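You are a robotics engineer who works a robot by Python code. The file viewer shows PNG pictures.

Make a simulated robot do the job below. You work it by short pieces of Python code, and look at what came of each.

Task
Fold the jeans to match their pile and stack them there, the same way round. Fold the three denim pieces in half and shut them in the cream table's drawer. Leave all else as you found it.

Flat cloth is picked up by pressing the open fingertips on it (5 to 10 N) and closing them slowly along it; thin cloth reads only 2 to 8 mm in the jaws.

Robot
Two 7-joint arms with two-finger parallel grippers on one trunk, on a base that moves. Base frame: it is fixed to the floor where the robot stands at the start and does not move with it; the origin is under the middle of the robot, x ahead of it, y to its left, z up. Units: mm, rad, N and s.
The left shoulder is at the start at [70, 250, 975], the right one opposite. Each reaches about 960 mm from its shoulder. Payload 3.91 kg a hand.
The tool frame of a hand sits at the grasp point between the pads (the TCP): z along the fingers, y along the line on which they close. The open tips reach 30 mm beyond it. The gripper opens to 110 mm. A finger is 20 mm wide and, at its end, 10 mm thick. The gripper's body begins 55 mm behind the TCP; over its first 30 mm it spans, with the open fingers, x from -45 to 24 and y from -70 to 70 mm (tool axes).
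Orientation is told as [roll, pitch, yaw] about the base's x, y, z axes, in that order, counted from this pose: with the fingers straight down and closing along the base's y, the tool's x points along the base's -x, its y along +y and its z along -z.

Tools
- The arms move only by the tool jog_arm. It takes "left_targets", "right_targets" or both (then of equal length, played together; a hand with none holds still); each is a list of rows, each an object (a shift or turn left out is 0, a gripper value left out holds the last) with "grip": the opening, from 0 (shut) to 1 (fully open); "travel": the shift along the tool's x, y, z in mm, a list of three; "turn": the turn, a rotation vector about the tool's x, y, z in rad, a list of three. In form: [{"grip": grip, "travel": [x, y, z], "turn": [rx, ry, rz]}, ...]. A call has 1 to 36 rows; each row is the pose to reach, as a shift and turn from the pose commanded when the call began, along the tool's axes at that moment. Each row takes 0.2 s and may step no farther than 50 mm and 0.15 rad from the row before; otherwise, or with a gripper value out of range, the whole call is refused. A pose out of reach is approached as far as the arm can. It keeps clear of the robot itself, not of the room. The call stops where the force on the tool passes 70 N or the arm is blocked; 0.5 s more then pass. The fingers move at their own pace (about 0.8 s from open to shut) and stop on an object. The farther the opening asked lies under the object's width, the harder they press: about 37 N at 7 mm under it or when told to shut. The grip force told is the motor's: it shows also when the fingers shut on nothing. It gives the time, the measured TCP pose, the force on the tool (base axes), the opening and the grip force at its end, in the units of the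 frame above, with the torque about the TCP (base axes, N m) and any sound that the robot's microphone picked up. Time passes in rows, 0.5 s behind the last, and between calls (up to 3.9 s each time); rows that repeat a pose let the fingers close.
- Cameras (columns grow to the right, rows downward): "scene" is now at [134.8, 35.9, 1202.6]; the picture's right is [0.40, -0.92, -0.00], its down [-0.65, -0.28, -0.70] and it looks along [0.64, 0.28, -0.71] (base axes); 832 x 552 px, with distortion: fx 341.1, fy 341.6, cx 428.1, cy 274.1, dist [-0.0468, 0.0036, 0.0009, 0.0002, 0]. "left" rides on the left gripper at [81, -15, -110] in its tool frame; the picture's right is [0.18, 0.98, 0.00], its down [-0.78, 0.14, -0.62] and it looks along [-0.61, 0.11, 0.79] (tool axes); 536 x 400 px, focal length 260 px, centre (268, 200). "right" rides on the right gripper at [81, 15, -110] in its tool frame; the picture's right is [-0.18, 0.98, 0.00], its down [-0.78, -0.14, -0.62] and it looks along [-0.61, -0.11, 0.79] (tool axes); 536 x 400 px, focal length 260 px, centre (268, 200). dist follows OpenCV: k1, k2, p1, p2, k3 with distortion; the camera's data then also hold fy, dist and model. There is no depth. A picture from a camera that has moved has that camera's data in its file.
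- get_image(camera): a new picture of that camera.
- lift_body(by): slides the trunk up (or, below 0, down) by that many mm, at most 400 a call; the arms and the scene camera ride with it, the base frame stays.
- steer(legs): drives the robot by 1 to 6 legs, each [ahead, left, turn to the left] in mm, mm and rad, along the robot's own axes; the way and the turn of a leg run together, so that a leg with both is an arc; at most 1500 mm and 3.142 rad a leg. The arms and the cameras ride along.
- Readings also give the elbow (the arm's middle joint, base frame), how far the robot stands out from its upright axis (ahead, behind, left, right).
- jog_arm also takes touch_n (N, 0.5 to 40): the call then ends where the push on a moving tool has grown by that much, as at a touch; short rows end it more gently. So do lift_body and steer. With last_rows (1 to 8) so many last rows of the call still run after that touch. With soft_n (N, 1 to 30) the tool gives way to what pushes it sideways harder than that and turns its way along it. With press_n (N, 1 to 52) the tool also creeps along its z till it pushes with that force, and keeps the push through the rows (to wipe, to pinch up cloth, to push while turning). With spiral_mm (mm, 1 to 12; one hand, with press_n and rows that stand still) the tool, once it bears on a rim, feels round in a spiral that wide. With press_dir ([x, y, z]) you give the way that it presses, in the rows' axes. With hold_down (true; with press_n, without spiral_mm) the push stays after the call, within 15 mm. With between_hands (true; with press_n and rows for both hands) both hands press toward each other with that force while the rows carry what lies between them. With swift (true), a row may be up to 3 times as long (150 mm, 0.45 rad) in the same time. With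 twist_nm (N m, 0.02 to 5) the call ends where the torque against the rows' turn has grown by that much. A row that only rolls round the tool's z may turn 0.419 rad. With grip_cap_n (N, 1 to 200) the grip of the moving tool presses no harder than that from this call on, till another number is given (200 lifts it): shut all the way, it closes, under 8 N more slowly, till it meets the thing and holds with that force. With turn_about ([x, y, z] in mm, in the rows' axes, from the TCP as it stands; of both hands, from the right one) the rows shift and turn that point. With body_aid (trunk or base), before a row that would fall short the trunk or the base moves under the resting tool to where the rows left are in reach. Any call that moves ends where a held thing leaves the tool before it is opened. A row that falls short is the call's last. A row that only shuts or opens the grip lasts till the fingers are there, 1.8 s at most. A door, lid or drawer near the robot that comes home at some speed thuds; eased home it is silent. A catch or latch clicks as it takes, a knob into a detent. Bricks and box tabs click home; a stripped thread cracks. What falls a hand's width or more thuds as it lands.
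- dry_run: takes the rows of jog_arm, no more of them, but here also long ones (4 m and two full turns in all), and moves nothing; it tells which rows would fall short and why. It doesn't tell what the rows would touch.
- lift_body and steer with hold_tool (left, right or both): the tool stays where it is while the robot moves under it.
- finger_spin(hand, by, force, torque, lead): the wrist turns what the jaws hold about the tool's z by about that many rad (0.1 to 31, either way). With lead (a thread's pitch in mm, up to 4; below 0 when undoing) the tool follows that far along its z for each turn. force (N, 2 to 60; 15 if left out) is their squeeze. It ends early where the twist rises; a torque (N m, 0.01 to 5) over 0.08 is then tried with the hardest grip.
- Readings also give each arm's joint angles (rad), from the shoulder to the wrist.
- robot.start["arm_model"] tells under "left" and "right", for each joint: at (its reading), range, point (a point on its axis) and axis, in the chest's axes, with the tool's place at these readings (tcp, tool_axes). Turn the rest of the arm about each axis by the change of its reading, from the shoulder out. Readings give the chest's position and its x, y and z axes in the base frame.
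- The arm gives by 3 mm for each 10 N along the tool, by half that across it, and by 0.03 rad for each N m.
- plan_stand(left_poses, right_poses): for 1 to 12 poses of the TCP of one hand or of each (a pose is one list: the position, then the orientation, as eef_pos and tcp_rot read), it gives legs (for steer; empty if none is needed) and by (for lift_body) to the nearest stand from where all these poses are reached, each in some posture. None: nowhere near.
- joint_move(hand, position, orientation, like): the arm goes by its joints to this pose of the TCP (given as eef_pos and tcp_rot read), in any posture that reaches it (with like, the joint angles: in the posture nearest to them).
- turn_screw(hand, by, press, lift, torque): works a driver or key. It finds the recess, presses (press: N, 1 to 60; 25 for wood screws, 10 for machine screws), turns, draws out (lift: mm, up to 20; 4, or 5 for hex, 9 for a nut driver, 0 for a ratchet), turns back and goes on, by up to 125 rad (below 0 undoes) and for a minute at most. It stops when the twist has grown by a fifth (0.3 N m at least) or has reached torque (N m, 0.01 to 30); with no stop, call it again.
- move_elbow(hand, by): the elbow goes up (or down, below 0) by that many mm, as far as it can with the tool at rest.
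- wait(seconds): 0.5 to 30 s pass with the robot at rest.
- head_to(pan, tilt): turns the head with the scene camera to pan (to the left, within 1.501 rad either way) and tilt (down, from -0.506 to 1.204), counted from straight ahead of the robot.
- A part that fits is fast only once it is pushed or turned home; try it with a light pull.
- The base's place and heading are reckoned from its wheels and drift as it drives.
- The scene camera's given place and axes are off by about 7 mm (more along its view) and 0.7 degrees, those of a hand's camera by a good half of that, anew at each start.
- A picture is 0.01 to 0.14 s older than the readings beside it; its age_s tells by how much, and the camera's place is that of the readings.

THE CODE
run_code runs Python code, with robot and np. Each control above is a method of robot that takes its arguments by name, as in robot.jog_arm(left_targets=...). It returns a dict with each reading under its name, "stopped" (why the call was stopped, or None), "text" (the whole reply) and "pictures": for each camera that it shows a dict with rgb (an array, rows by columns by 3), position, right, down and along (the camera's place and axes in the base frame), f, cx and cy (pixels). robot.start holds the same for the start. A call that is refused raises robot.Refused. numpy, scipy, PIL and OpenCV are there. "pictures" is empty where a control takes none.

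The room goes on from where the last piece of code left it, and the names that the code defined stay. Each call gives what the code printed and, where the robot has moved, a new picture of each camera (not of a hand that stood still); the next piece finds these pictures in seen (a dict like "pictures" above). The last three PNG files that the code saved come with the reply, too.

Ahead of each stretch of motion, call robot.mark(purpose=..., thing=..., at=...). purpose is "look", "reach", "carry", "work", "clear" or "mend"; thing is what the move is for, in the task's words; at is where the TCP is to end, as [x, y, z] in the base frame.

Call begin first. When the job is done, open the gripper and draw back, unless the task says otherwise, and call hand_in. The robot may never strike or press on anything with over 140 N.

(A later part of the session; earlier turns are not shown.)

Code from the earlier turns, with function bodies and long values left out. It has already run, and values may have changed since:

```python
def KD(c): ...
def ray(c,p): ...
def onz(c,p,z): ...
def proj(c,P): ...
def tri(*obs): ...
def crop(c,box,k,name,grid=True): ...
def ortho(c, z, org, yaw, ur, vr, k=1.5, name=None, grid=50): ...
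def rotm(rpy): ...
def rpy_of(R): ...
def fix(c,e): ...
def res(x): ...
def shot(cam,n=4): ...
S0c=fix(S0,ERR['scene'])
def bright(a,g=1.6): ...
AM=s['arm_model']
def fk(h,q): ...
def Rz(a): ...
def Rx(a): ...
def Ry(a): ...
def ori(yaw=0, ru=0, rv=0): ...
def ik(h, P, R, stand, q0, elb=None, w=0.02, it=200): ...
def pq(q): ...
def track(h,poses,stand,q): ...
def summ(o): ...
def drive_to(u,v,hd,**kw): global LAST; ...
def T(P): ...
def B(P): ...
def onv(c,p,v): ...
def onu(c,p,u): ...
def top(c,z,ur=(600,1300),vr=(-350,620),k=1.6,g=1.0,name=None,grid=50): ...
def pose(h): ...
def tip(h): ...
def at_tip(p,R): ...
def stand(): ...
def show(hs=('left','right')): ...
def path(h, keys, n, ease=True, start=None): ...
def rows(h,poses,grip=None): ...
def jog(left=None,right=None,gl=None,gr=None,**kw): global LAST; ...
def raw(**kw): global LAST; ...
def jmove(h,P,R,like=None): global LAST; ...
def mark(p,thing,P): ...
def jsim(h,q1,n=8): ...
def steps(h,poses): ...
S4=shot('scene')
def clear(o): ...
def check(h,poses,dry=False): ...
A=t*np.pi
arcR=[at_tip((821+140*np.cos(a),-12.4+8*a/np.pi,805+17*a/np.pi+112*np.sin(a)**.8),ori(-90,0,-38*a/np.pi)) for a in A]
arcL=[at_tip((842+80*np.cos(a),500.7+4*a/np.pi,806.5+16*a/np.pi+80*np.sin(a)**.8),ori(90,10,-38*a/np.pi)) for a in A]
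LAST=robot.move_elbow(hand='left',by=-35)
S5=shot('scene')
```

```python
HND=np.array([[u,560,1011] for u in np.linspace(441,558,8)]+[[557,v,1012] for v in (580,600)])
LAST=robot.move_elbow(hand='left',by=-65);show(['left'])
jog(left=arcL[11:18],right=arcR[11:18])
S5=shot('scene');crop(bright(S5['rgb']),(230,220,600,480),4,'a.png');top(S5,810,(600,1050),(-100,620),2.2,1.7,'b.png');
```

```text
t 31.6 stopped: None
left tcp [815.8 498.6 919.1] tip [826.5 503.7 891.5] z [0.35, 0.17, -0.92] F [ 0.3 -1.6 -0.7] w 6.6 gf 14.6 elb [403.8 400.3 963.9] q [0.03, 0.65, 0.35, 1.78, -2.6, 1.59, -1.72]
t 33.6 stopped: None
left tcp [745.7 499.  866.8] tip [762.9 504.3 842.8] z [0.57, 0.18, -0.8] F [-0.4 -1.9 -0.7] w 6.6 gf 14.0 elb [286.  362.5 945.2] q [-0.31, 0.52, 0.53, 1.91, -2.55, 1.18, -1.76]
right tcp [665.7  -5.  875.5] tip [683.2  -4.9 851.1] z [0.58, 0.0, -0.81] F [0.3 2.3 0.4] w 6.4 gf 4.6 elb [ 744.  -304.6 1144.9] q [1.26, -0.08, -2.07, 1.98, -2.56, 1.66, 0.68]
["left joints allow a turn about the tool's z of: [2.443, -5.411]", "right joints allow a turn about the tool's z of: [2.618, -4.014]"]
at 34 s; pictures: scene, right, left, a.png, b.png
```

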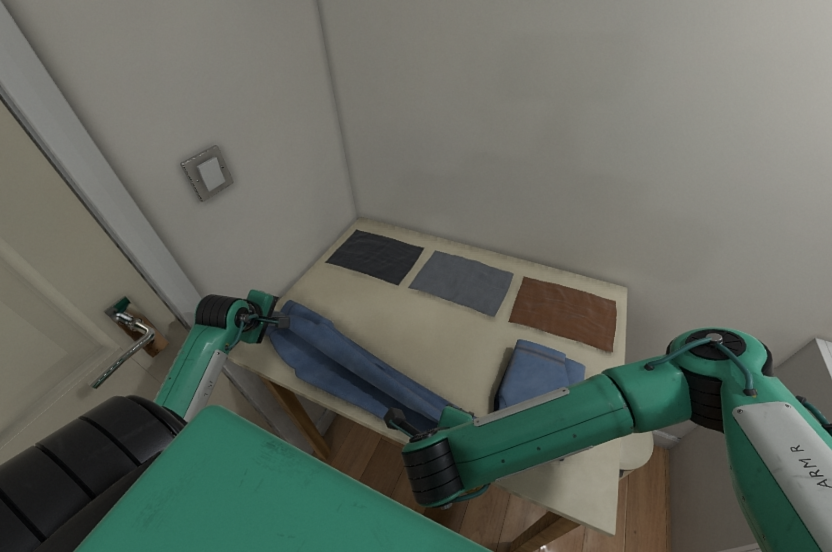

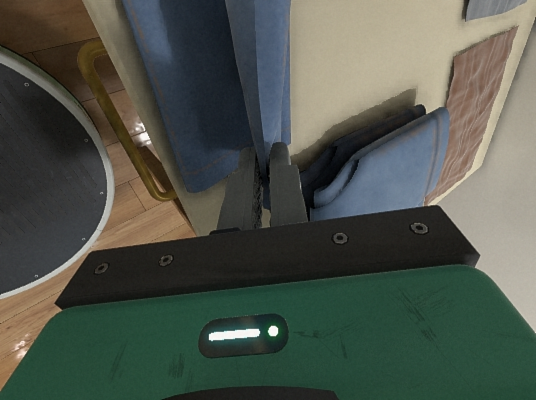

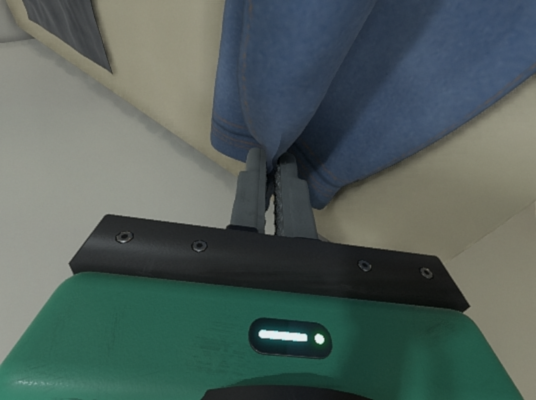

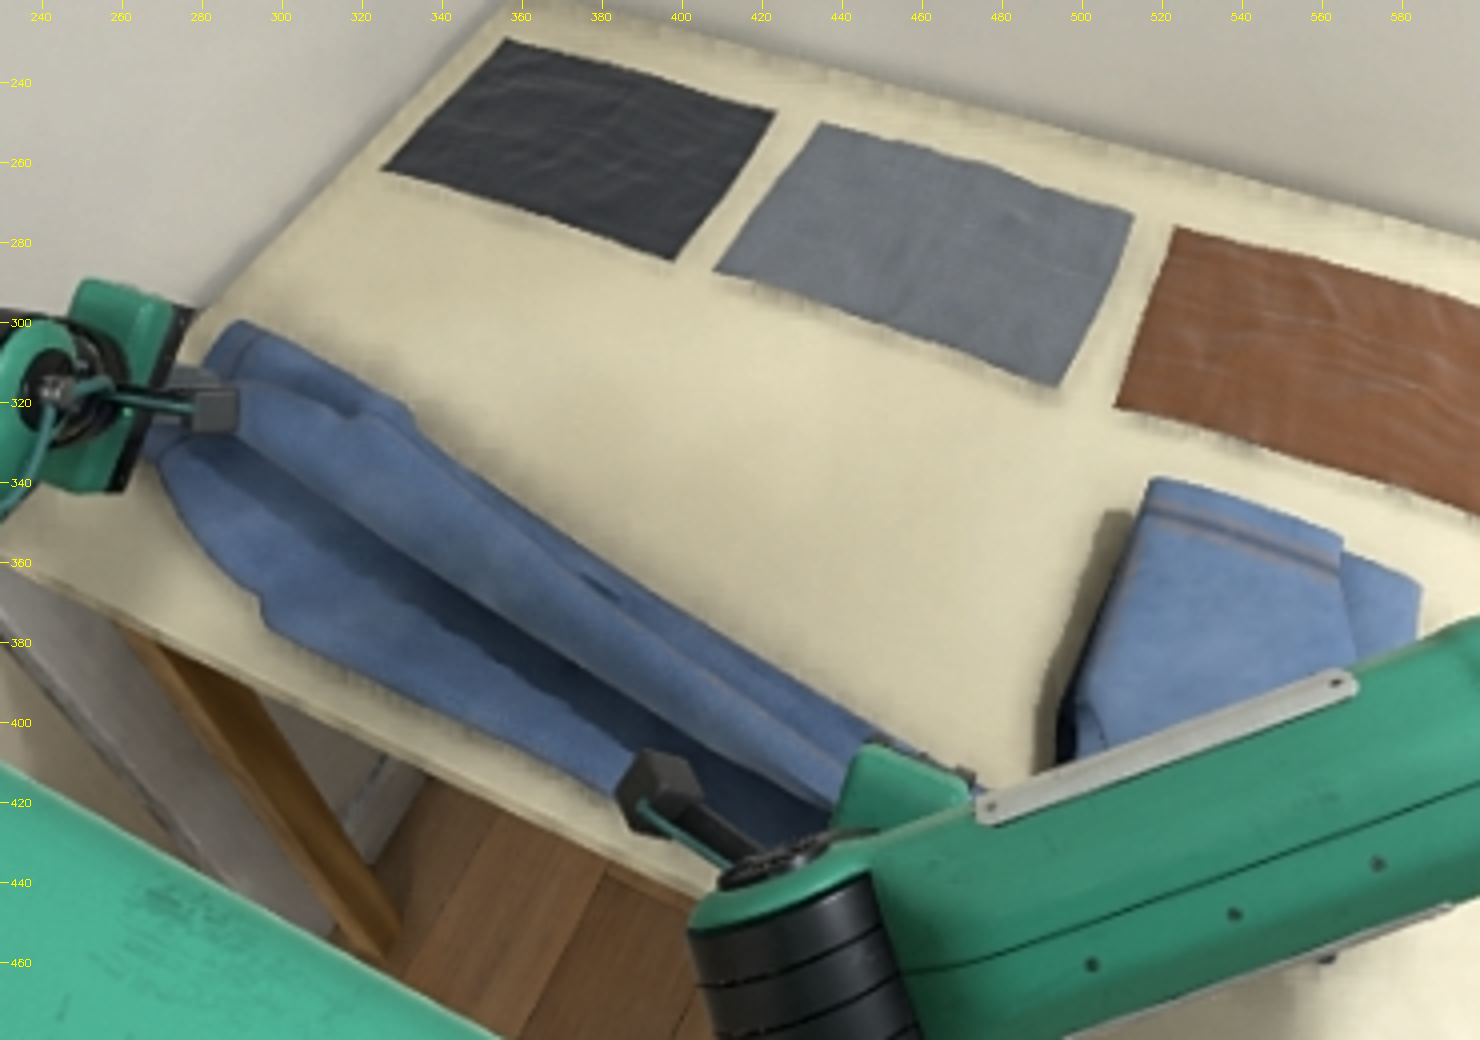

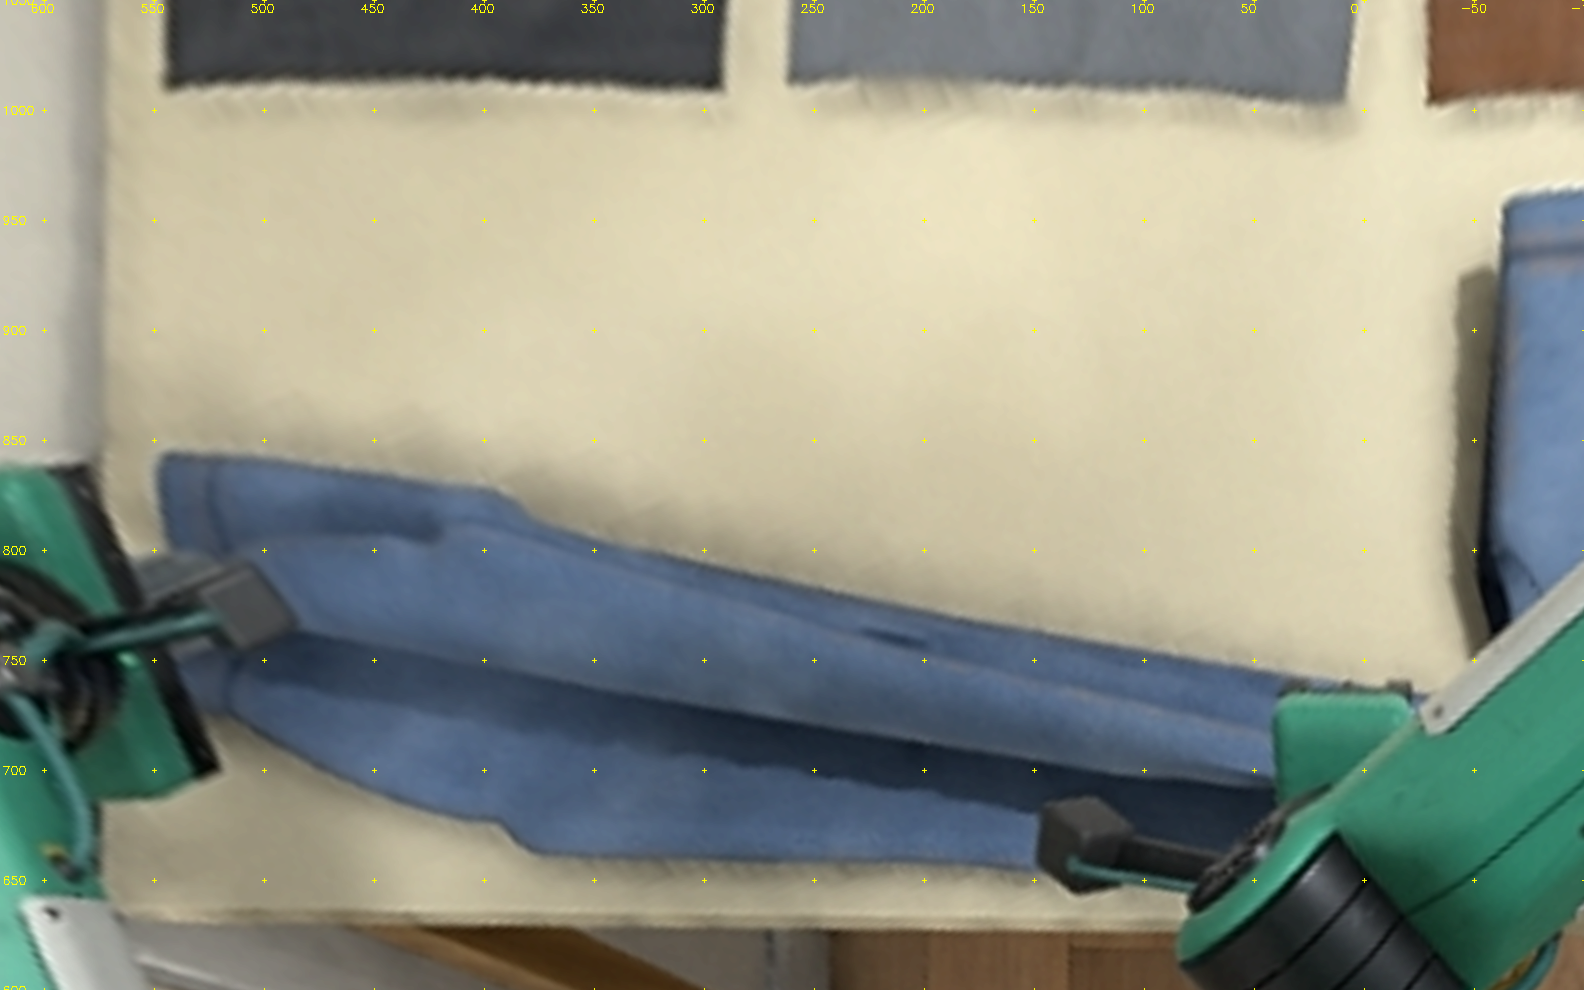

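```python
RL1=ori(90,10,-38);RR1=ori(-90,0,-38)
a=path('left',[at_tip((758,504,828),RL1)],3)+[at_tip((758,504,828),RL1)]
b=path('right',[at_tip((677,-4,828),RR1)],3)+[at_tip((677,-4,828),RR1)]
jog(left=a,right=b,gl=[None,None,None,26],gr=[None,None,None,26])
mark('clear','jeans',(680,490,900))
a=path('left',[at_tip((725,504,829),RL1),at_tip((695,500,836),RL1),at_tip((675,470,890),ori(90,10,-25))],9)
b=path('right',[at_tip((645,-4,829),RR1),at_tip((618,-6,836),RR1),at_tip((610,-40,890),ori(-90,0,-25))],9)
check('left',a);check('right',b)
jog(left=a,right=b)
S5=shot('scene');crop(bright(S5['rgb']),(230,220,600,480),4,'a.png');top(S5,815,(600,1050),(-100,620),2.2,1.7,'b.png');
```

```text
t 35.0 stopped: None
left tcp [740.2 499.  851.3] tip [758.5 504.2 828.1] z [0.61, 0.17, -0.77] F [ 0.3  0.2 -0.1] w 25.6 gf 0.6 elb [276.8 346.6 938.9] q [-0.33, 0.48, 0.55, 1.89, -2.54, 1.1, -1.8]
right tcp [658.9  -4.5 851.8] tip [677.4  -4.6 828.2] z [0.62, -0.0, -0.79] F [0.  0.1 0.6] w 26.4 gf 0.0 elb [ 736.2 -292.8 1130. ] q [1.22, -0.11, -2.13, 1.94, -2.62, 1.68, 0.71]
["left joints allow a turn about the tool's z of: [2.618, -5.585]", "right joints allow a turn about the tool's z of: [2.443, -4.014]"]
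left (19.6, 0.06) elb v 337..380 z 941..974 u 218..270 err 0.1 marg 0.33 q0 [-0.35, 0.48, 0.56, 1.9, -2.53, 1.1, -1.81] q1 [-0.48, 0.57, 0.64, 2.17, -2.49, 1.48, -1.66] handle 35 wall 74 table 156 | 
right (19.5, 0.058) elb v -329..-269 z 1114..1141 u 725..744 err 0.1 marg 0.20 q0 [1.22, -0.11, -2.13, 1.95, -2.62, 1.7, 0.72] q1 [1.24, -0.01, -1.96, 2.2, -2.39, 1.76, 0.7] handle 502 wall 473 table 183 | 
t 37.9 stopped: None
left tcp [662.7 464.2 917.2] tip [675.  469.4 890.4] z [0.41, 0.17, -0.89] F [ 0.1 -0.1 -0.4] w 25.6 gf 0.0 elb [233.2 378.  974.9] q [-0.49, 0.56, 0.64, 2.17, -2.49, 1.47, -1.66]
right tcp [597.5 -39.6 917.2] tip [610.2 -39.5 890. ] z [0.42, 0.0, -0.91] F [-0.2  0.1  0.6] w 26.4 gf 0.1 elb [ 750.3 -320.6 1158. ] q [1.29, -0.03, -2.0, 2.2, -2.37, 1.71, 0.75]
["left joints allow a turn about the tool's z of: [1.92, -5.236]", "right joints allow a turn about the tool's z of: [2.618, -2.443]"]
at 38 s; pictures: scene, right, left, a.png, b.png
```

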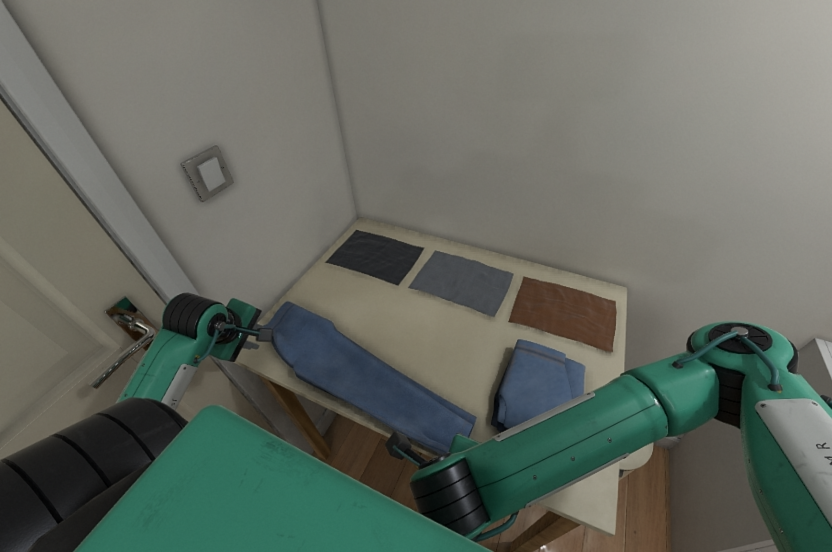

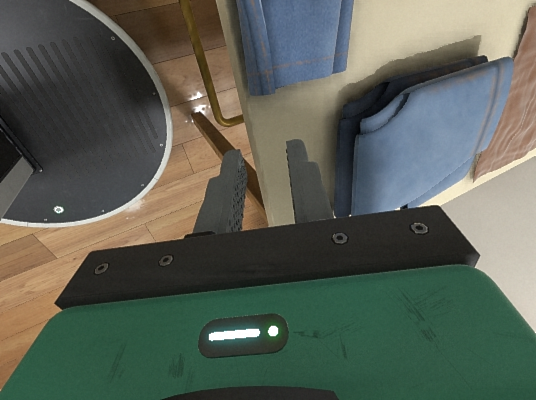

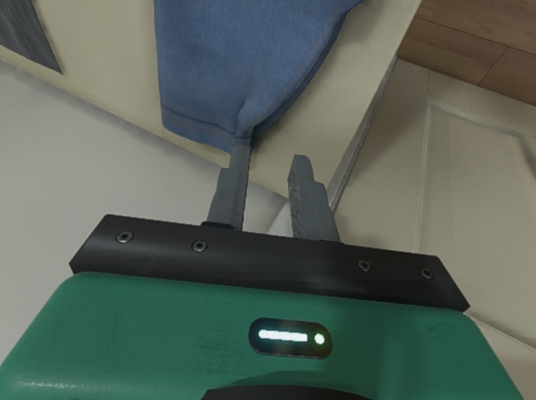

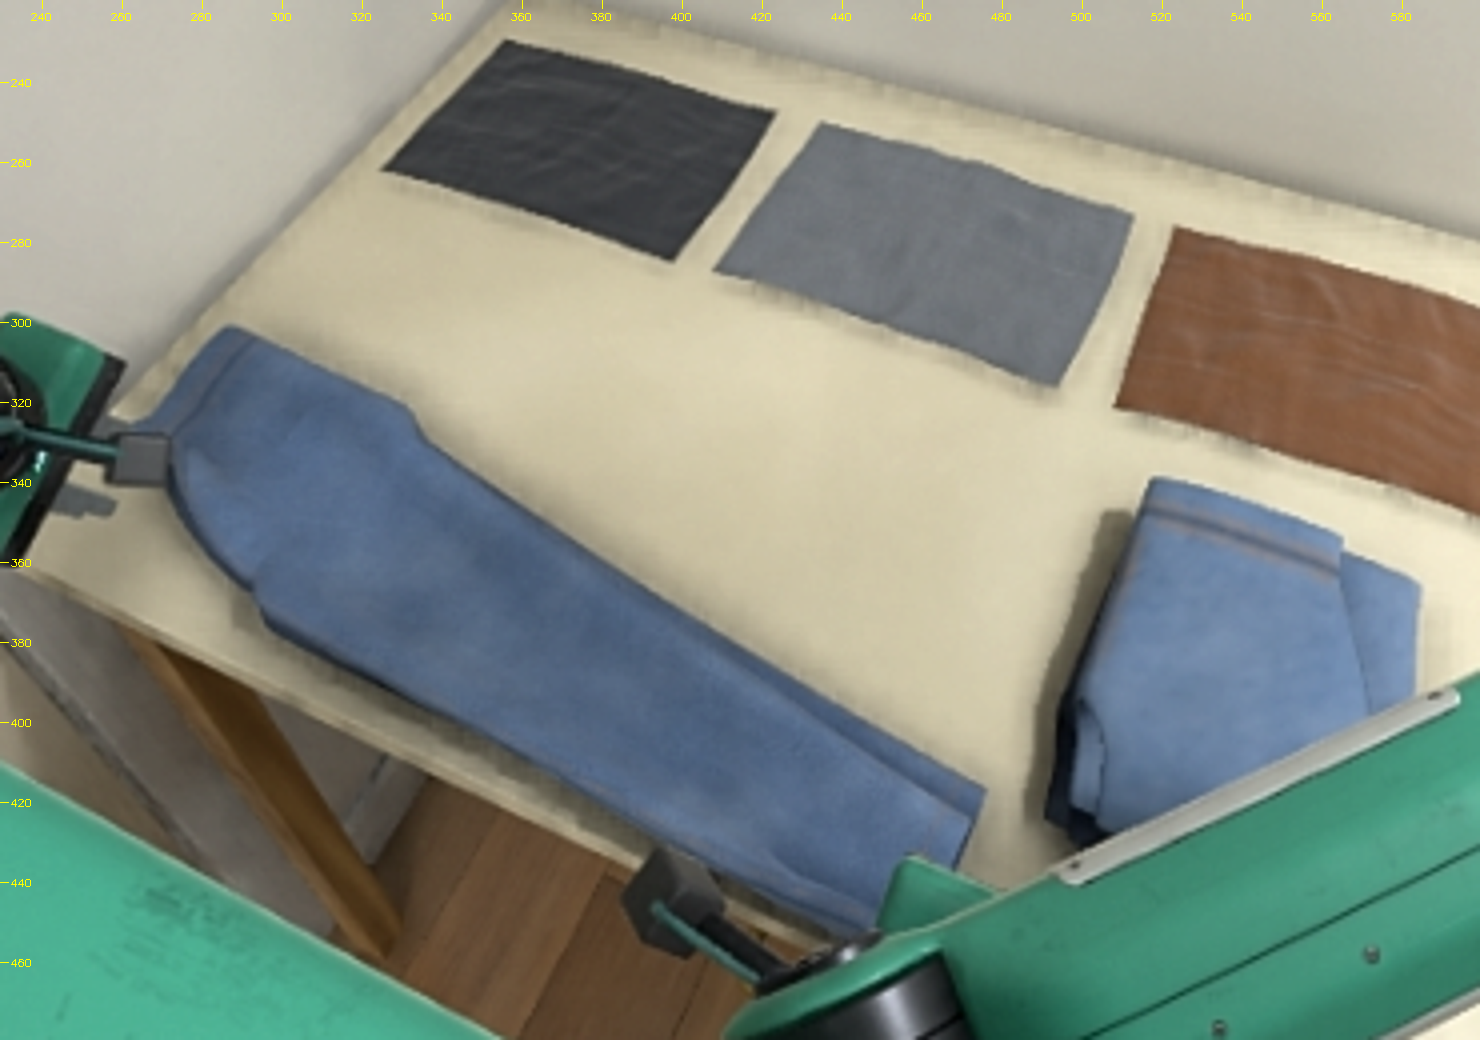

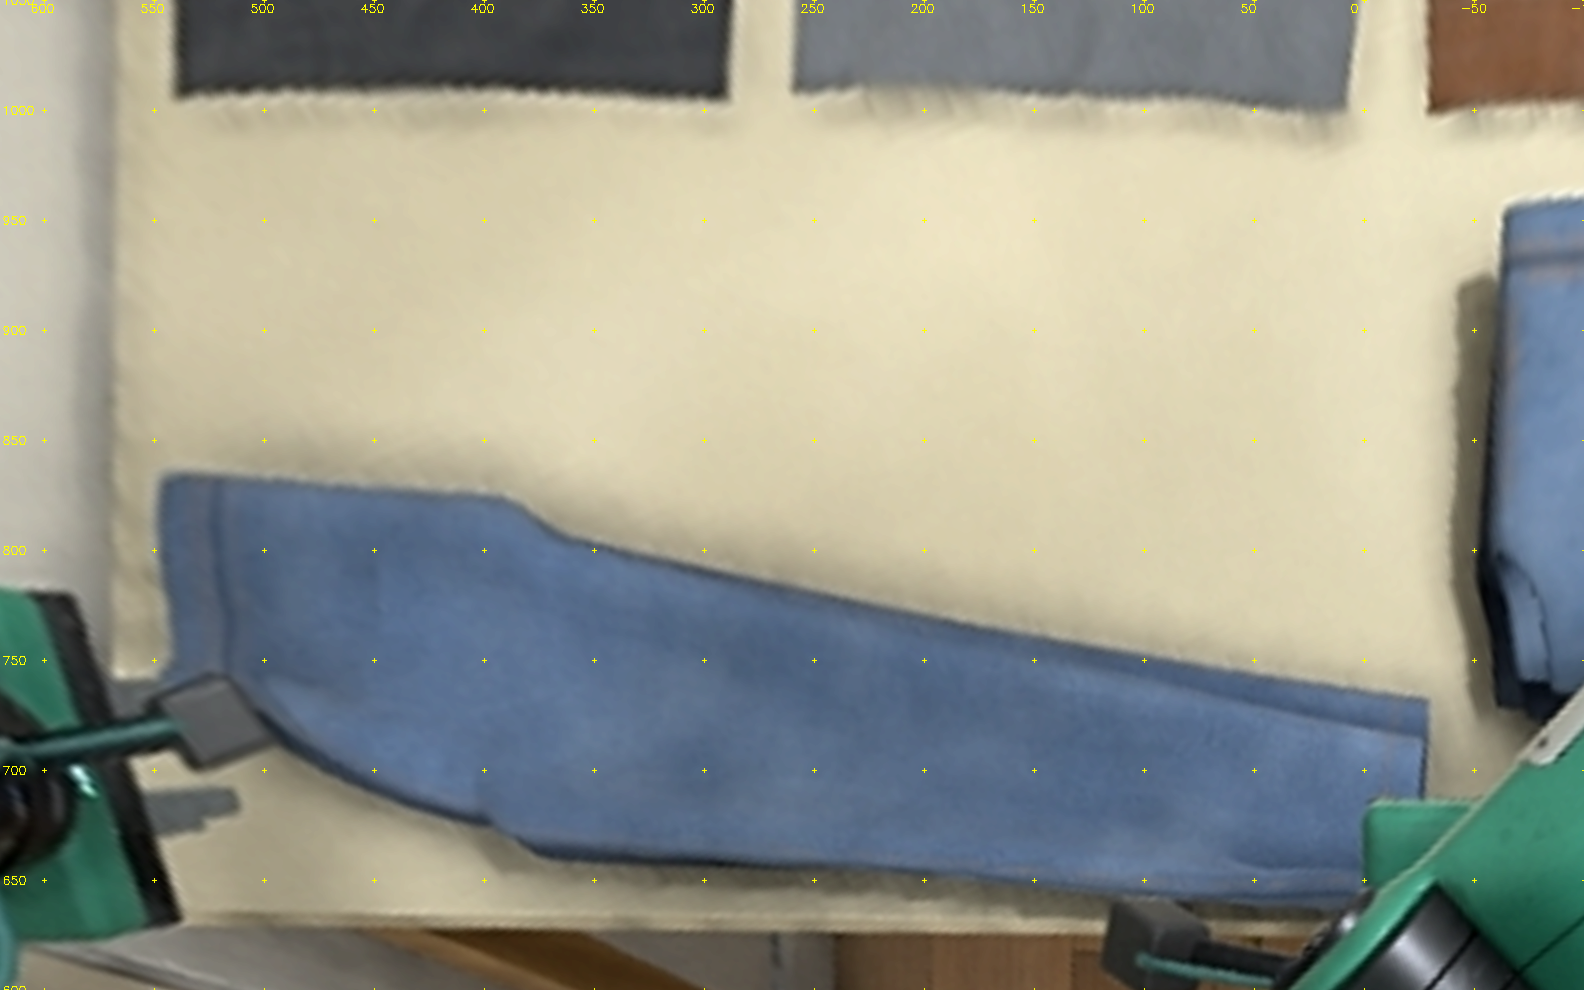

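```python
L5=shot('left');R5=shot('right')
crop(bright(R5['rgb'],1.3),(170,0,536,240),4,'a.png');crop(bright(L5['rgb'],1.4),(120,0,420,200),5,'b.png')
top(R5,812,(600,800),(-80,120),4,1.3,'c.png');
```

```text
at 38 s; pictures: a.png, b.png, c.png
```

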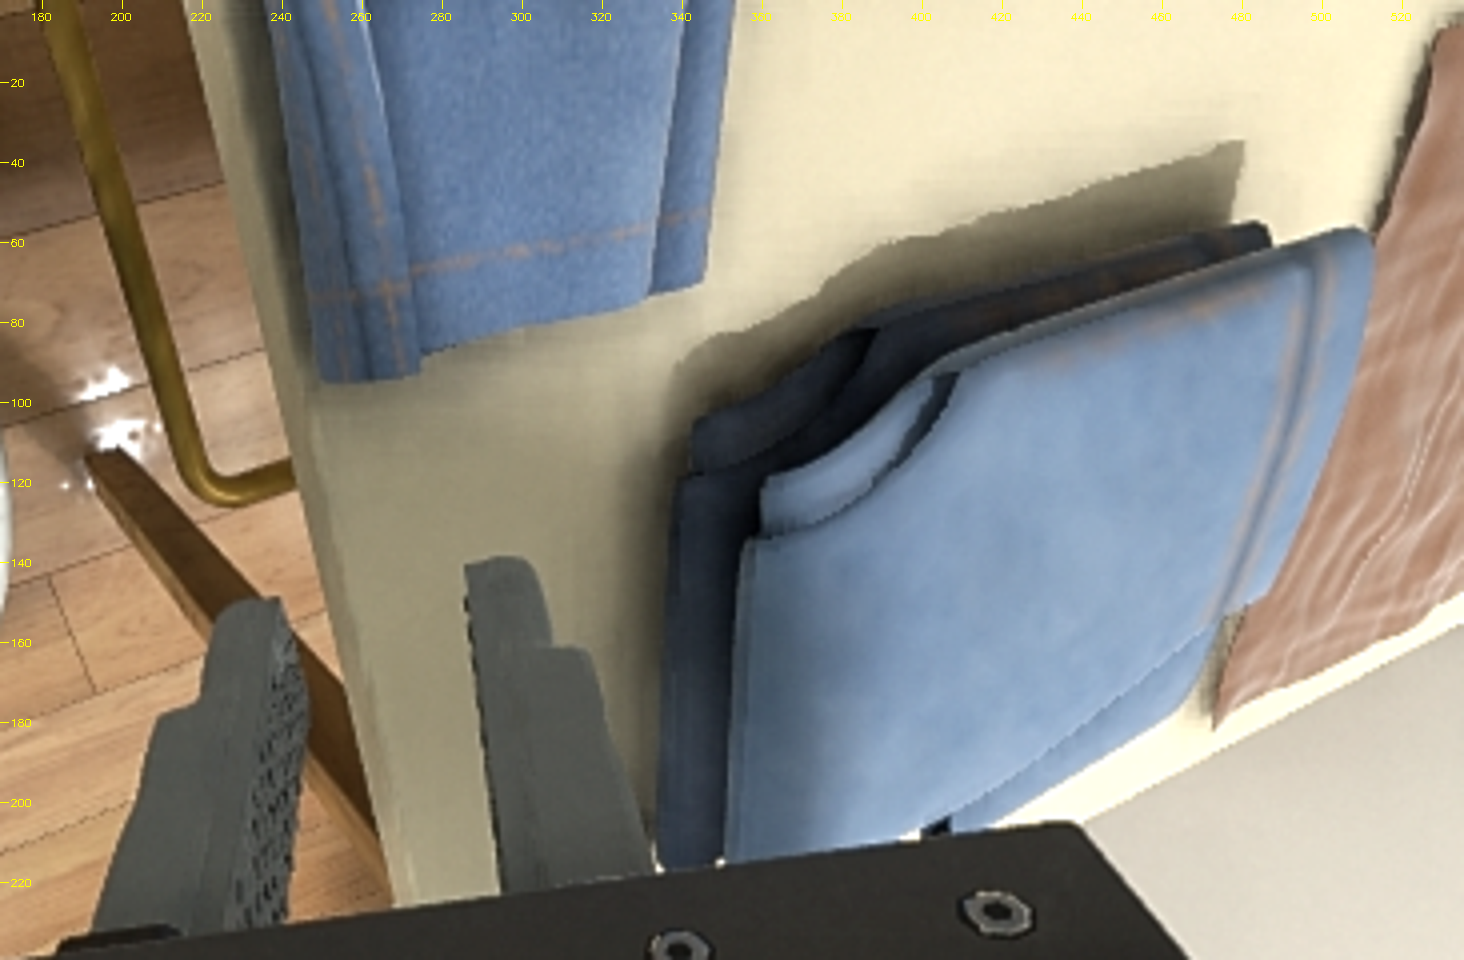

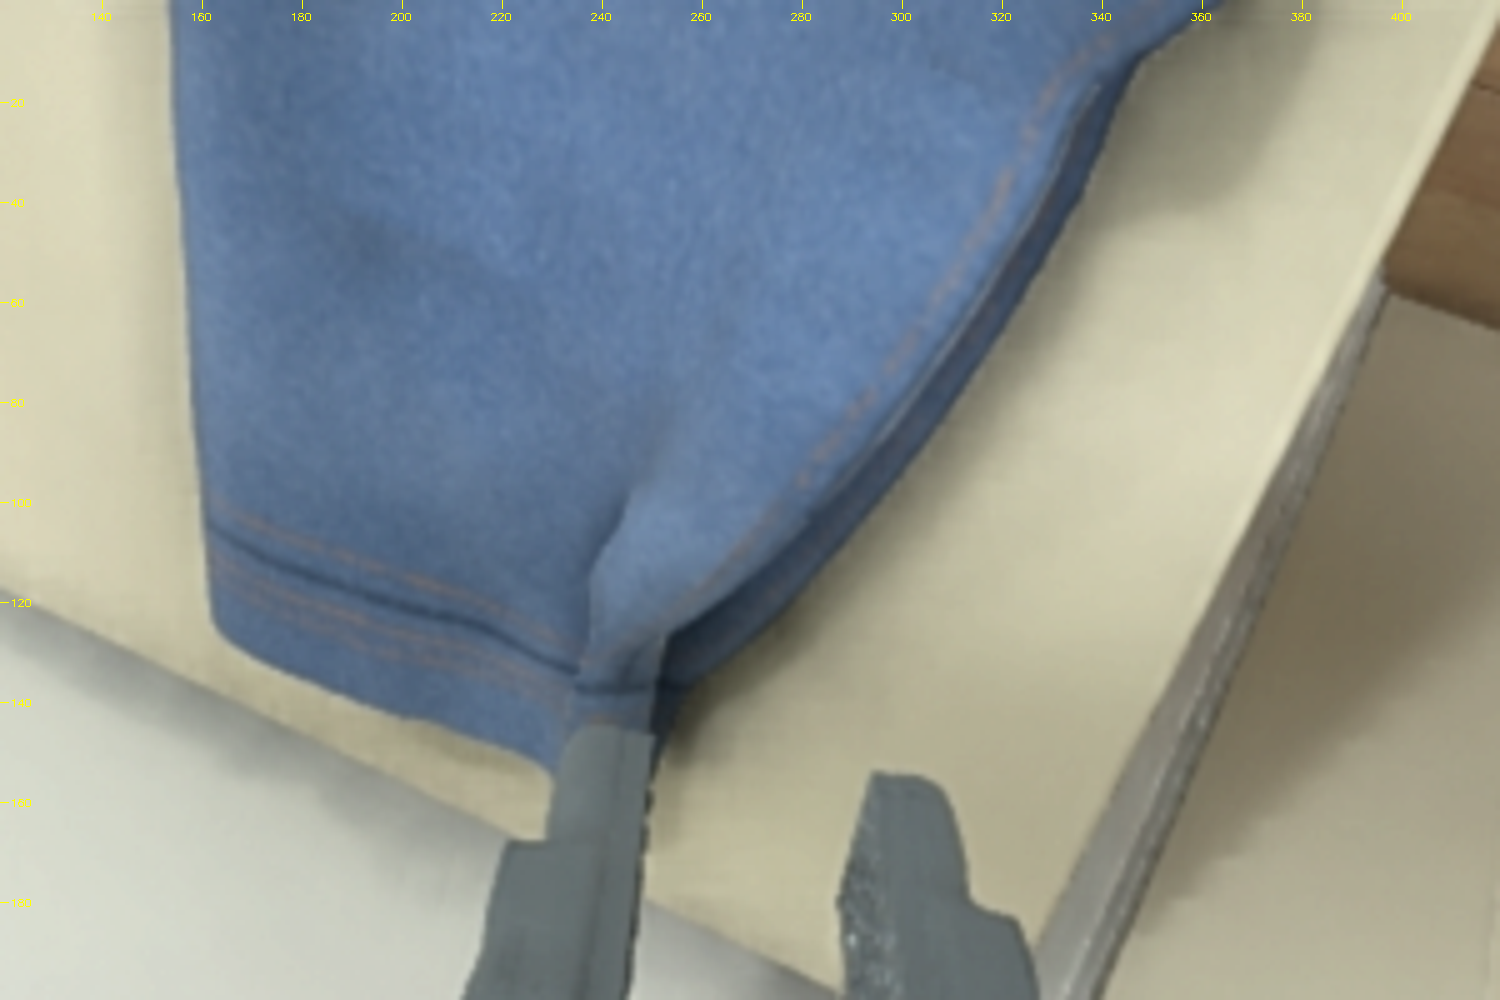

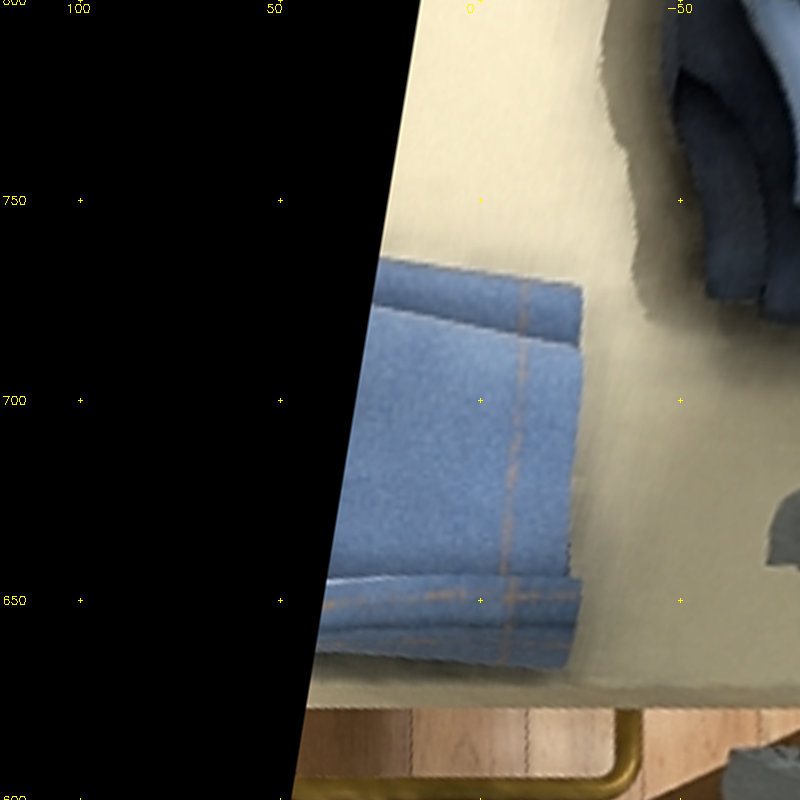

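```python
RH=ori(-3,7,0)
pa=path('right',[at_tip((660,-10,875),ori(-30,4,-8)),at_tip((683,-1,826),RH)],16)
check('right',pa)
A=np.linspace(0,np.pi,13)
for lean in (-30,-40):
    pb=[at_tip((672+8*a/np.pi,20-75*np.cos(a),830+65*np.sin(a)),ori(-3,20+(lean-20)*a/np.pi,0)) for a in A]
    o=track('right',pa+pb,stand(),LAST['right_joint angles']);print(summ(o),clear(o))
```

```text
right (12.1, 0.121) elb v -342..-323 z 1168..1248 u 752..766 err 0.2 marg 0.32 q0 [1.32, -0.02, -1.99, 2.2, -2.34, 1.67, 0.68] q1 [1.48, 0.02, -2.11, 1.83, -1.86, 0.96, -1.18] handle 535 wall 451 table 202 | 
elb v -445..-175 z 1065..1290 u 661..767 err 10.3 marg 0.00 q0 [1.32, -0.02, -1.99, 2.2, -2.34, 1.67, 0.68] q1 [0.95, -0.4, -1.64, 1.13, -2.17, 2.01, -1.53] handle 325 wall 347 table 181
elb v -445..-184 z 1084..1292 u 678..766 err 51.2 marg 0.00 q0 [1.32, -0.02, -1.99, 2.2, -2.34, 1.67, 0.68] q1 [1.02, -0.38, -1.75, 1.16, -2.02, 2.01, -1.47] handle 335 wall 355 table 168
at 38 s; pictures: none, as the robot has not moved
```

```python
pa=path('left',[at_tip((680,200,900),ori(40,8,-8)),at_tip((683,-1,826),RH)],18)
check('left',pa)
pp=[at_tip((668,-55,835),ori(-3,20,0))]
pb=[at_tip((672+8*a/np.pi,20-75*np.cos(a),830+65*np.sin(a)),ori(-3,20+(-60)*a/np.pi,0)) for a in A]
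o=track('left',pa+pp+pb,stand(),LAST['left_joint angles']);print(summ(o),clear(o))
for x in o[17::3]: print(pq(x[0]),x[1][3],x[1][5])
pc=[at_tip((770-40*a/np.pi,265+180*np.cos(a),815+20*a/np.pi+150*np.sin(a)),ori(-3,-15+55*a/np.pi,0)) for a in A]
o=track('left',pc,stand(),o[-1][0]);print(summ(o),clear(o))
for x in o[::2]: print(pq(x[0]),x[1][3],x[1][5])
```

```text
left (32.7, 0.12) elb v 311..431 z 961..993 u 238..563 err 0.1 marg 0.00 q0 [-0.48, 0.59, 0.6, 2.2, -2.5, 1.51, -1.66] q1 [0.51, 0.45, -1.1, 2.08, -2.49, 1.97, -1.94] handle 51 wall 106 table 110 | 
elb v 240..515 z 961..1138 u 238..685 err 0.1 marg 0.00 q0 [-0.48, 0.59, 0.6, 2.2, -2.5, 1.51, -1.66] q1 [0.56, 1.18, -1.24, 2.1, -1.63, 0.72, -2.55] handle 51 wall 22 table 110
[0.51, 0.45, -1.1, 2.08, -2.49, 1.97, -1.94] [562.8 311.1 961. ] [ 683.   -27.8 1050.4]
[0.93, 0.33, -1.54, 2.0, -2.18, 1.91, -1.55] [ 682.4  260.5 1046.8] [ 672.6 -109.4 1065.3]
[0.91, 0.57, -1.4, 2.2, -2.13, 1.72, -1.64] [ 651.8  349.5 1067. ] [ 674.6  -17.5 1112.3]
[0.81, 0.89, -1.28, 2.3, -2.05, 1.38, -1.87] [ 572.4  451.7 1099. ] [ 676.6   96.3 1111.3]
[0.66, 1.14, -1.23, 2.22, -1.87, 0.94, -2.23] [ 494.6  507.6 1134.5] [ 678.6  195.  1059. ]
elb v 193..544 z 1281..1391 u 457..770 err 97.8 marg 0.00 q0 [1.95, 1.29, -2.57, 1.81, -1.65, 0.65, -2.55] q1 [1.62, 0.14, -2.41, 1.86, -1.66, 1.45, -1.46] handle 121 wall -7 table 162
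[1.95, 1.29, -2.57, 1.81, -1.65, 0.65, -2.55] [ 486.8  536.8 1294.5] [ 745.8  418.3 1057.4]
[2.06, 1.39, -2.57, 1.79, -1.49, 1.02, -2.87] [ 457.1  544.1 1300.9] [ 763.3  443.3 1118.2]
[2.17, 1.31, -2.55, 2.03, -1.66, 1.19, -2.51] [ 478.6  536.2 1326.7] [ 756.6  342.2 1177.2]
[2.11, 1.02, -2.49, 2.18, -1.7, 1.25, -2.1] [ 570.5  486.3 1376.9] [ 750.   217.4 1195.8]
[1.97, 0.66, -2.39, 2.18, -1.68, 1.31, -1.75] [ 678.9  383.8 1390.2] [ 743.3   93.7 1168.7]
[1.8, 0.35, -2.36, 2.05, -1.65, 1.38, -1.54] [ 747.3  272.  1349. ] [ 736.6   -3.7 1101.6]
[1.62, 0.14, -2.41, 1.86, -1.66, 1.45, -1.46] [ 770.3  192.8 1280.7] [ 729.9  -56.4 1009.5]
at 38 s; pictures: none, as the robot has not moved
```

```python
def scan(h,P,R,st,q0=None,n=24,verbose=True):
    # solutions round the elbow circle, in the present wrist branch
    Rb=Rz(st[2]);o=np.array([st[0],st[1],st[3]])+Rb@np.array([6,2,0])
    sh=Rb@np.array(AM[h]['point'][1])+o;w=np.array(P)+[0,0,6]-190*R[:,2];d=w-sh;D=np.linalg.norm(d);d/=D
    if D>768: 
        if verbose: print('  too far',D)
        return []
    a=(400**2-370**2+D*D)/(2*D);rr=np.sqrt(max(400**2-a*a,1))
    dn=np.array([0,0,-1.]);dn-=d*(dn@d);dn/=np.linalg.norm(dn);ou=np.cross(d,dn)*(1 if h=='left' else -1)
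    out=[];q=np.array(q0 if q0 is not None else [1.2,.5,-1.5,1.5,-1.8,1.4,-1.5])
    for seq in ((90,105,120,135,150),(75,60,45,30,15,0)):
      qq=q.copy()
      for ang in seq:
        el=sh+a*d+rr*(np.cos(np.radians(ang))*dn+np.sin(np.radians(ang))*ou)
        qq,pts,e=ik(h,P,R,st,qq,elb=el,w=.1,it=40)
        rg=np.array(AM[h]['range']);m=np.minimum(qq-rg[:,0],rg[:,1]-qq)
        if e<2 and np.linalg.norm(pts[3]-el)<25: out.append((ang,qq,pts,m.min(),int(m.argmin())+1))
    out.sort(key=lambda x:x[0])
    if verbose:
        for ang,qq,pts,m,j in out: print('  ',ang,pq(qq),'elb',pts[3].round(),'m %.2f J%d'%(m,j),clear([(qq,pts,0,0)]))
    return out
import time;t0=time.time()
for st in (stand(),(230,0,0,1275)):
    print('STAND',np.round(st,2))
    print('R release');scan('right',*at_tip((680,95,830),ori(-3,-35,0)),st)
    print('L waist pick');scan('left',*at_tip((775,445,810),ori(-3,-12,0)),st)
    print('L waist rel');scan('left',*at_tip((745,85,850),ori(-3,35,0)),st)
print(time.time()-t0)
```

```text
STAND [ 297.1  -96.9   -0.  1275.1]
R release
L waist pick
L waist rel
   90 [1.21, 0.46, -1.82, 1.89, -2.04, 1.91, -1.66] elb [ 715.  312. 1144.] m 0.10 J6 handle 242 wall 210 table 188
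   105 [1.42, 0.39, -2.07, 1.89, -1.87, 1.71, -1.57] elb [ 744.  285. 1211.] m 0.30 J6 handle 305 wall 237 table 188
   120 [1.6, 0.27, -2.3, 1.89, -1.73, 1.49, -1.52] elb [ 762.  242. 1274.] m 0.27 J3 handle 362 wall 280 table 188
   135 [1.74, 0.12, -2.49, 1.89, -1.59, 1.27, -1.5] elb [ 767.  186. 1328.] m 0.08 J3 handle 404 wall 336 table 188
STAND [ 230    0    0 1275]
R release
   75 [1.08, -0.23, -1.72, 1.21, -2.05, 2.0, -1.58] elb [ 641. -139. 1092.] m 0.01 J6 handle 298 wall 319 table 168
   90 [1.22, -0.26, -1.9, 1.21, -1.82, 1.86, -1.52] elb [ 658. -128. 1139.] m 0.14 J2 handle 298 wall 319 table 168
   105 [1.35, -0.32, -2.08, 1.21, -1.61, 1.7, -1.5] elb [ 666. -107. 1187.] m 0.08 J2 handle 298 wall 319 table 168
   120 [1.47, -0.39, -2.24, 1.21, -1.41, 1.56, -1.51] elb [ 663.  -82. 1229.] m 0.01 J2 handle 298 wall 319 table 168
L waist pick
   60 [0.34, 0.86, -0.36, 1.53, -2.03, 1.56, -2.99] elb [ 409.  550. 1031.] m 0.01 J7 handle -53 wall -13 table 176
   75 [0.48, 1.01, -0.68, 1.53, -1.85, 1.39, -2.92] elb [ 421.  584. 1086.] m 0.08 J7 handle -17 wall -47 table 183
   90 [0.77, 1.12, -1.12, 1.53, -1.68, 1.2, -2.88] elb [ 441.  603. 1145.] m 0.12 J7 handle 18 wall -66 table 183
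   105 [1.17, 1.15, -1.69, 1.53, -1.5, 1.02, -2.88] elb [ 469.  608. 1204.] m 0.12 J7 handle 53 wall -71 table 183
   120 [1.54, 1.08, -2.21, 1.53, -1.29, 0.83, -2.92] elb [ 503.  597. 1259.] m 0.08 J7 handle 86 wall -60 table 183
   135 [1.73, 0.99, -2.53, 1.53, -1.1, 0.7, -2.99] elb [ 532.  578. 1297.] m 0.01 J7 handle 109 wall -41 table 183
L waist rel
   75 [1.13, 0.2, -1.65, 1.53, -2.11, 2.0, -1.82] elb [ 660.  312. 1108.] m 0.01 J6 handle 205 wall 210 table 188
   90 [1.25, 0.18, -1.8, 1.53, -1.97, 1.89, -1.76] elb [ 678.  306. 1148.] m 0.12 J6 handle 231 wall 216 table 188
   105 [1.42, 0.13, -2.02, 1.53, -1.77, 1.71, -1.71] elb [ 695.  284. 1207.] m 0.30 J6 handle 277 wall 238 table 188
   120 [1.56, 0.03, -2.23, 1.53, -1.59, 1.52, -1.68] elb [ 702.  249. 1263.] m 0.33 J3 handle 322 wall 272 table 188
   135 [1.69, -0.09, -2.42, 1.53, -1.41, 1.33, -1.7] elb [ 698.  204. 1310.] m 0.14 J3 handle 341 wall 284 table 188
   150 [1.77, -0.19, -2.56, 1.53, -1.26, 1.2, -1.73] elb [ 688.  165. 1339.] m 0.01 J3 handle 347 wall 284 table 188
1.015751838684082
at 38 s; pictures: none, as the robot has not moved
```

```python
st=stand()
print('R release');scan('right',*at_tip((680,95,830),ori(-3,-20,0)),st)
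print('L waist pick');scan('left',*at_tip((775,445,810),ori(177,-12,0)),st,[.5,.6,-.3,1.5,-2.2,1.5,0])
print('L waist rel');scan('left',*at_tip((745,85,850),ori(177,20,0)),st,[1.2,.5,-1.5,1.5,-1.8,1.4,1.4])
pa=path('right',[at_tip((660,-10,875),ori(-30,4,-8)),at_tip((683,-1,826),RH)],16)
pb=[at_tip((672+8*a/np.pi,20-75*np.cos(a),830+65*np.sin(a)),ori(-3,20+(-42)*a/np.pi,0)) for a in A]
check('right',pa+pb,True)
```

```text
R release
   45 [0.83, -0.34, -1.48, 1.25, -2.36, 2.0, -1.58] elb [ 643. -198. 1027.] m 0.01 J6 handle 348 wall 370 table 161
   60 [0.93, -0.33, -1.59, 1.25, -2.2, 1.92, -1.51] elb [ 667. -200. 1055.] m 0.07 J2 handle 348 wall 370 table 189
   75 [1.09, -0.35, -1.75, 1.25, -1.97, 1.78, -1.43] elb [ 694. -195. 1102.] m 0.05 J2 handle 348 wall 370 table 195
   90 [1.24, -0.38, -1.91, 1.25, -1.75, 1.63, -1.38] elb [ 710. -182. 1153.] m 0.02 J2 handle 348 wall 370 table 195
L waist pick
   15 [0.19, 0.43, 0.48, 1.54, -2.64, 2.0, -0.44] elb [460. 327. 926.] m 0.01 J6 handle 94 wall 49 table 115
   30 [0.12, 0.56, 0.35, 1.54, -2.44, 1.91, -0.3] elb [435. 372. 946.] m 0.10 J6 handle 68 wall 49 table 132
   45 [0.06, 0.73, 0.19, 1.54, -2.22, 1.77, -0.16] elb [414. 423. 982.] m 0.24 J6 handle 36 wall 49 table 154
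   60 [0.04, 0.9, 0.01, 1.54, -2.03, 1.61, -0.06] elb [ 405.  468. 1030.] m 0.40 J6 handle 12 wall 49 table 176
   75 [0.07, 1.08, -0.21, 1.54, -1.85, 1.43, 0.0] elb [ 409.  504. 1086.] m 0.57 J6 handle 8 wall 33 table 183
   90 [0.23, 1.24, -0.55, 1.54, -1.68, 1.25, 0.04] elb [ 425.  528. 1145.] m 0.76 J6 handle 27 wall 9 table 183
   105 [0.74, 1.36, -1.24, 1.54, -1.5, 1.06, 0.05] elb [ 451.  540. 1204.] m 0.95 J6 handle 57 wall -3 table 183
   120 [1.52, 1.33, -2.2, 1.54, -1.29, 0.87, 0.01] elb [ 487.  537. 1260.] m 0.37 J3 handle 88 wall 0 table 183
L waist rel
   60 [0.79, 0.59, -1.26, 1.99, -2.32, 2.0, 1.19] elb [ 622.  359. 1039.] m 0.01 J6 handle 133 wall 163 table 174
   75 [0.96, 0.62, -1.47, 1.99, -2.19, 1.88, 1.3] elb [ 652.  368. 1086.] m 0.13 J6 handle 147 wall 154 table 215
   90 [1.22, 0.61, -1.77, 1.99, -2.04, 1.68, 1.42] elb [ 691.  364. 1157.] m 0.32 J6 handle 199 wall 158 table 215
   105 [1.46, 0.54, -2.06, 1.99, -1.91, 1.47, 1.51] elb [ 723.  340. 1228.] m 0.51 J3 handle 270 wall 182 table 215
   120 [1.65, 0.42, -2.3, 1.99, -1.79, 1.26, 1.57] elb [ 745.  299. 1295.] m 0.26 J3 handle 338 wall 223 table 215
   135 [1.8, 0.26, -2.51, 1.99, -1.68, 1.03, 1.61] elb [ 755.  242. 1351.] m 0.06 J3 handle 391 wall 280 table 215
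right (61.6, 0.227) elb v -445..-178 z 1142..1288 u 704..767 err 0.2 marg 0.01 q0 [1.32, -0.02, -1.99, 2.2, -2.34, 1.67, 0.68] q1 [1.21, -0.4, -1.89, 1.22, -1.79, 1.69, -1.4] handle 341 wall 363 table 192 | right hand would fall short: row 29 (row 29: the arm would meet the robot's body; short by 14.0 mm and 0.052 rad; the last pose is in reach with the trunk moved by -50.0 mm; with body_aid the robot looks for a place from which the rows are in reach)
at 38 s; pictures: scene
```

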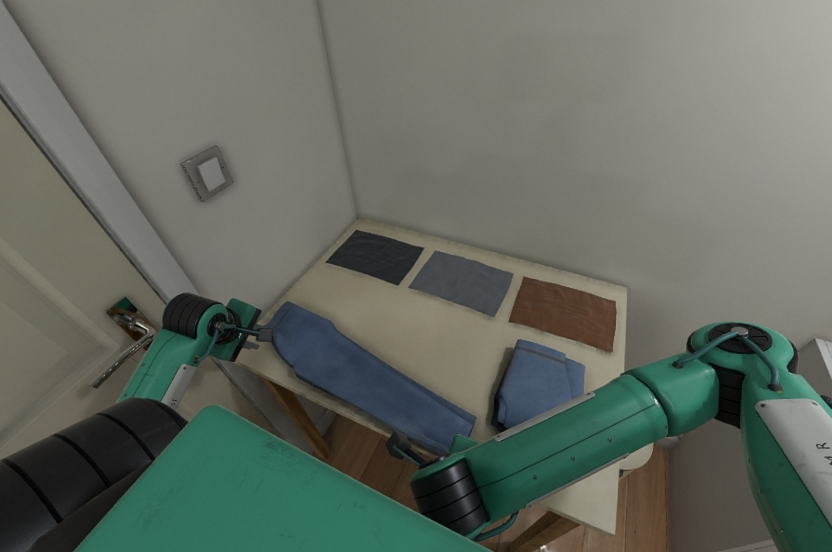

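```python
RH=ori(-3,8,0)
pa=path('right',[at_tip((665,-8,872),ori(-25,5,-6)),at_tip((682,-2,822),RH)],15)
print(steps('right',pa))
mark('reach','jeans',at_tip((682,-2,805),RH)[0])
jog(right=pa,gr=list(np.linspace(30,60,10))+[60]*5)
R6=shot('right');crop(bright(R6['rgb'],1.4),(120,30,420,260),5,'a.png')
top(R6,808,(610,780),(-90,90),4,1.3,'b.png');
```

```text
(14.8, 0.129)
t 41.4 stopped: None
right tcp [682.9  -6.6 851. ] tip [682.9  -2.5 821.3] z [0.0, 0.14, -0.99] F [-0.2  0.1  0.4] w 60.4 gf 0.1 elb [ 764.9 -343.3 1226.9] q [1.47, 0.02, -2.13, 1.83, -1.9, 0.93, -1.15]
["right joints allow a turn about the tool's z of: [5.061, -1.92]"]
at 41 s; pictures: scene, right, a.png, b.png
```

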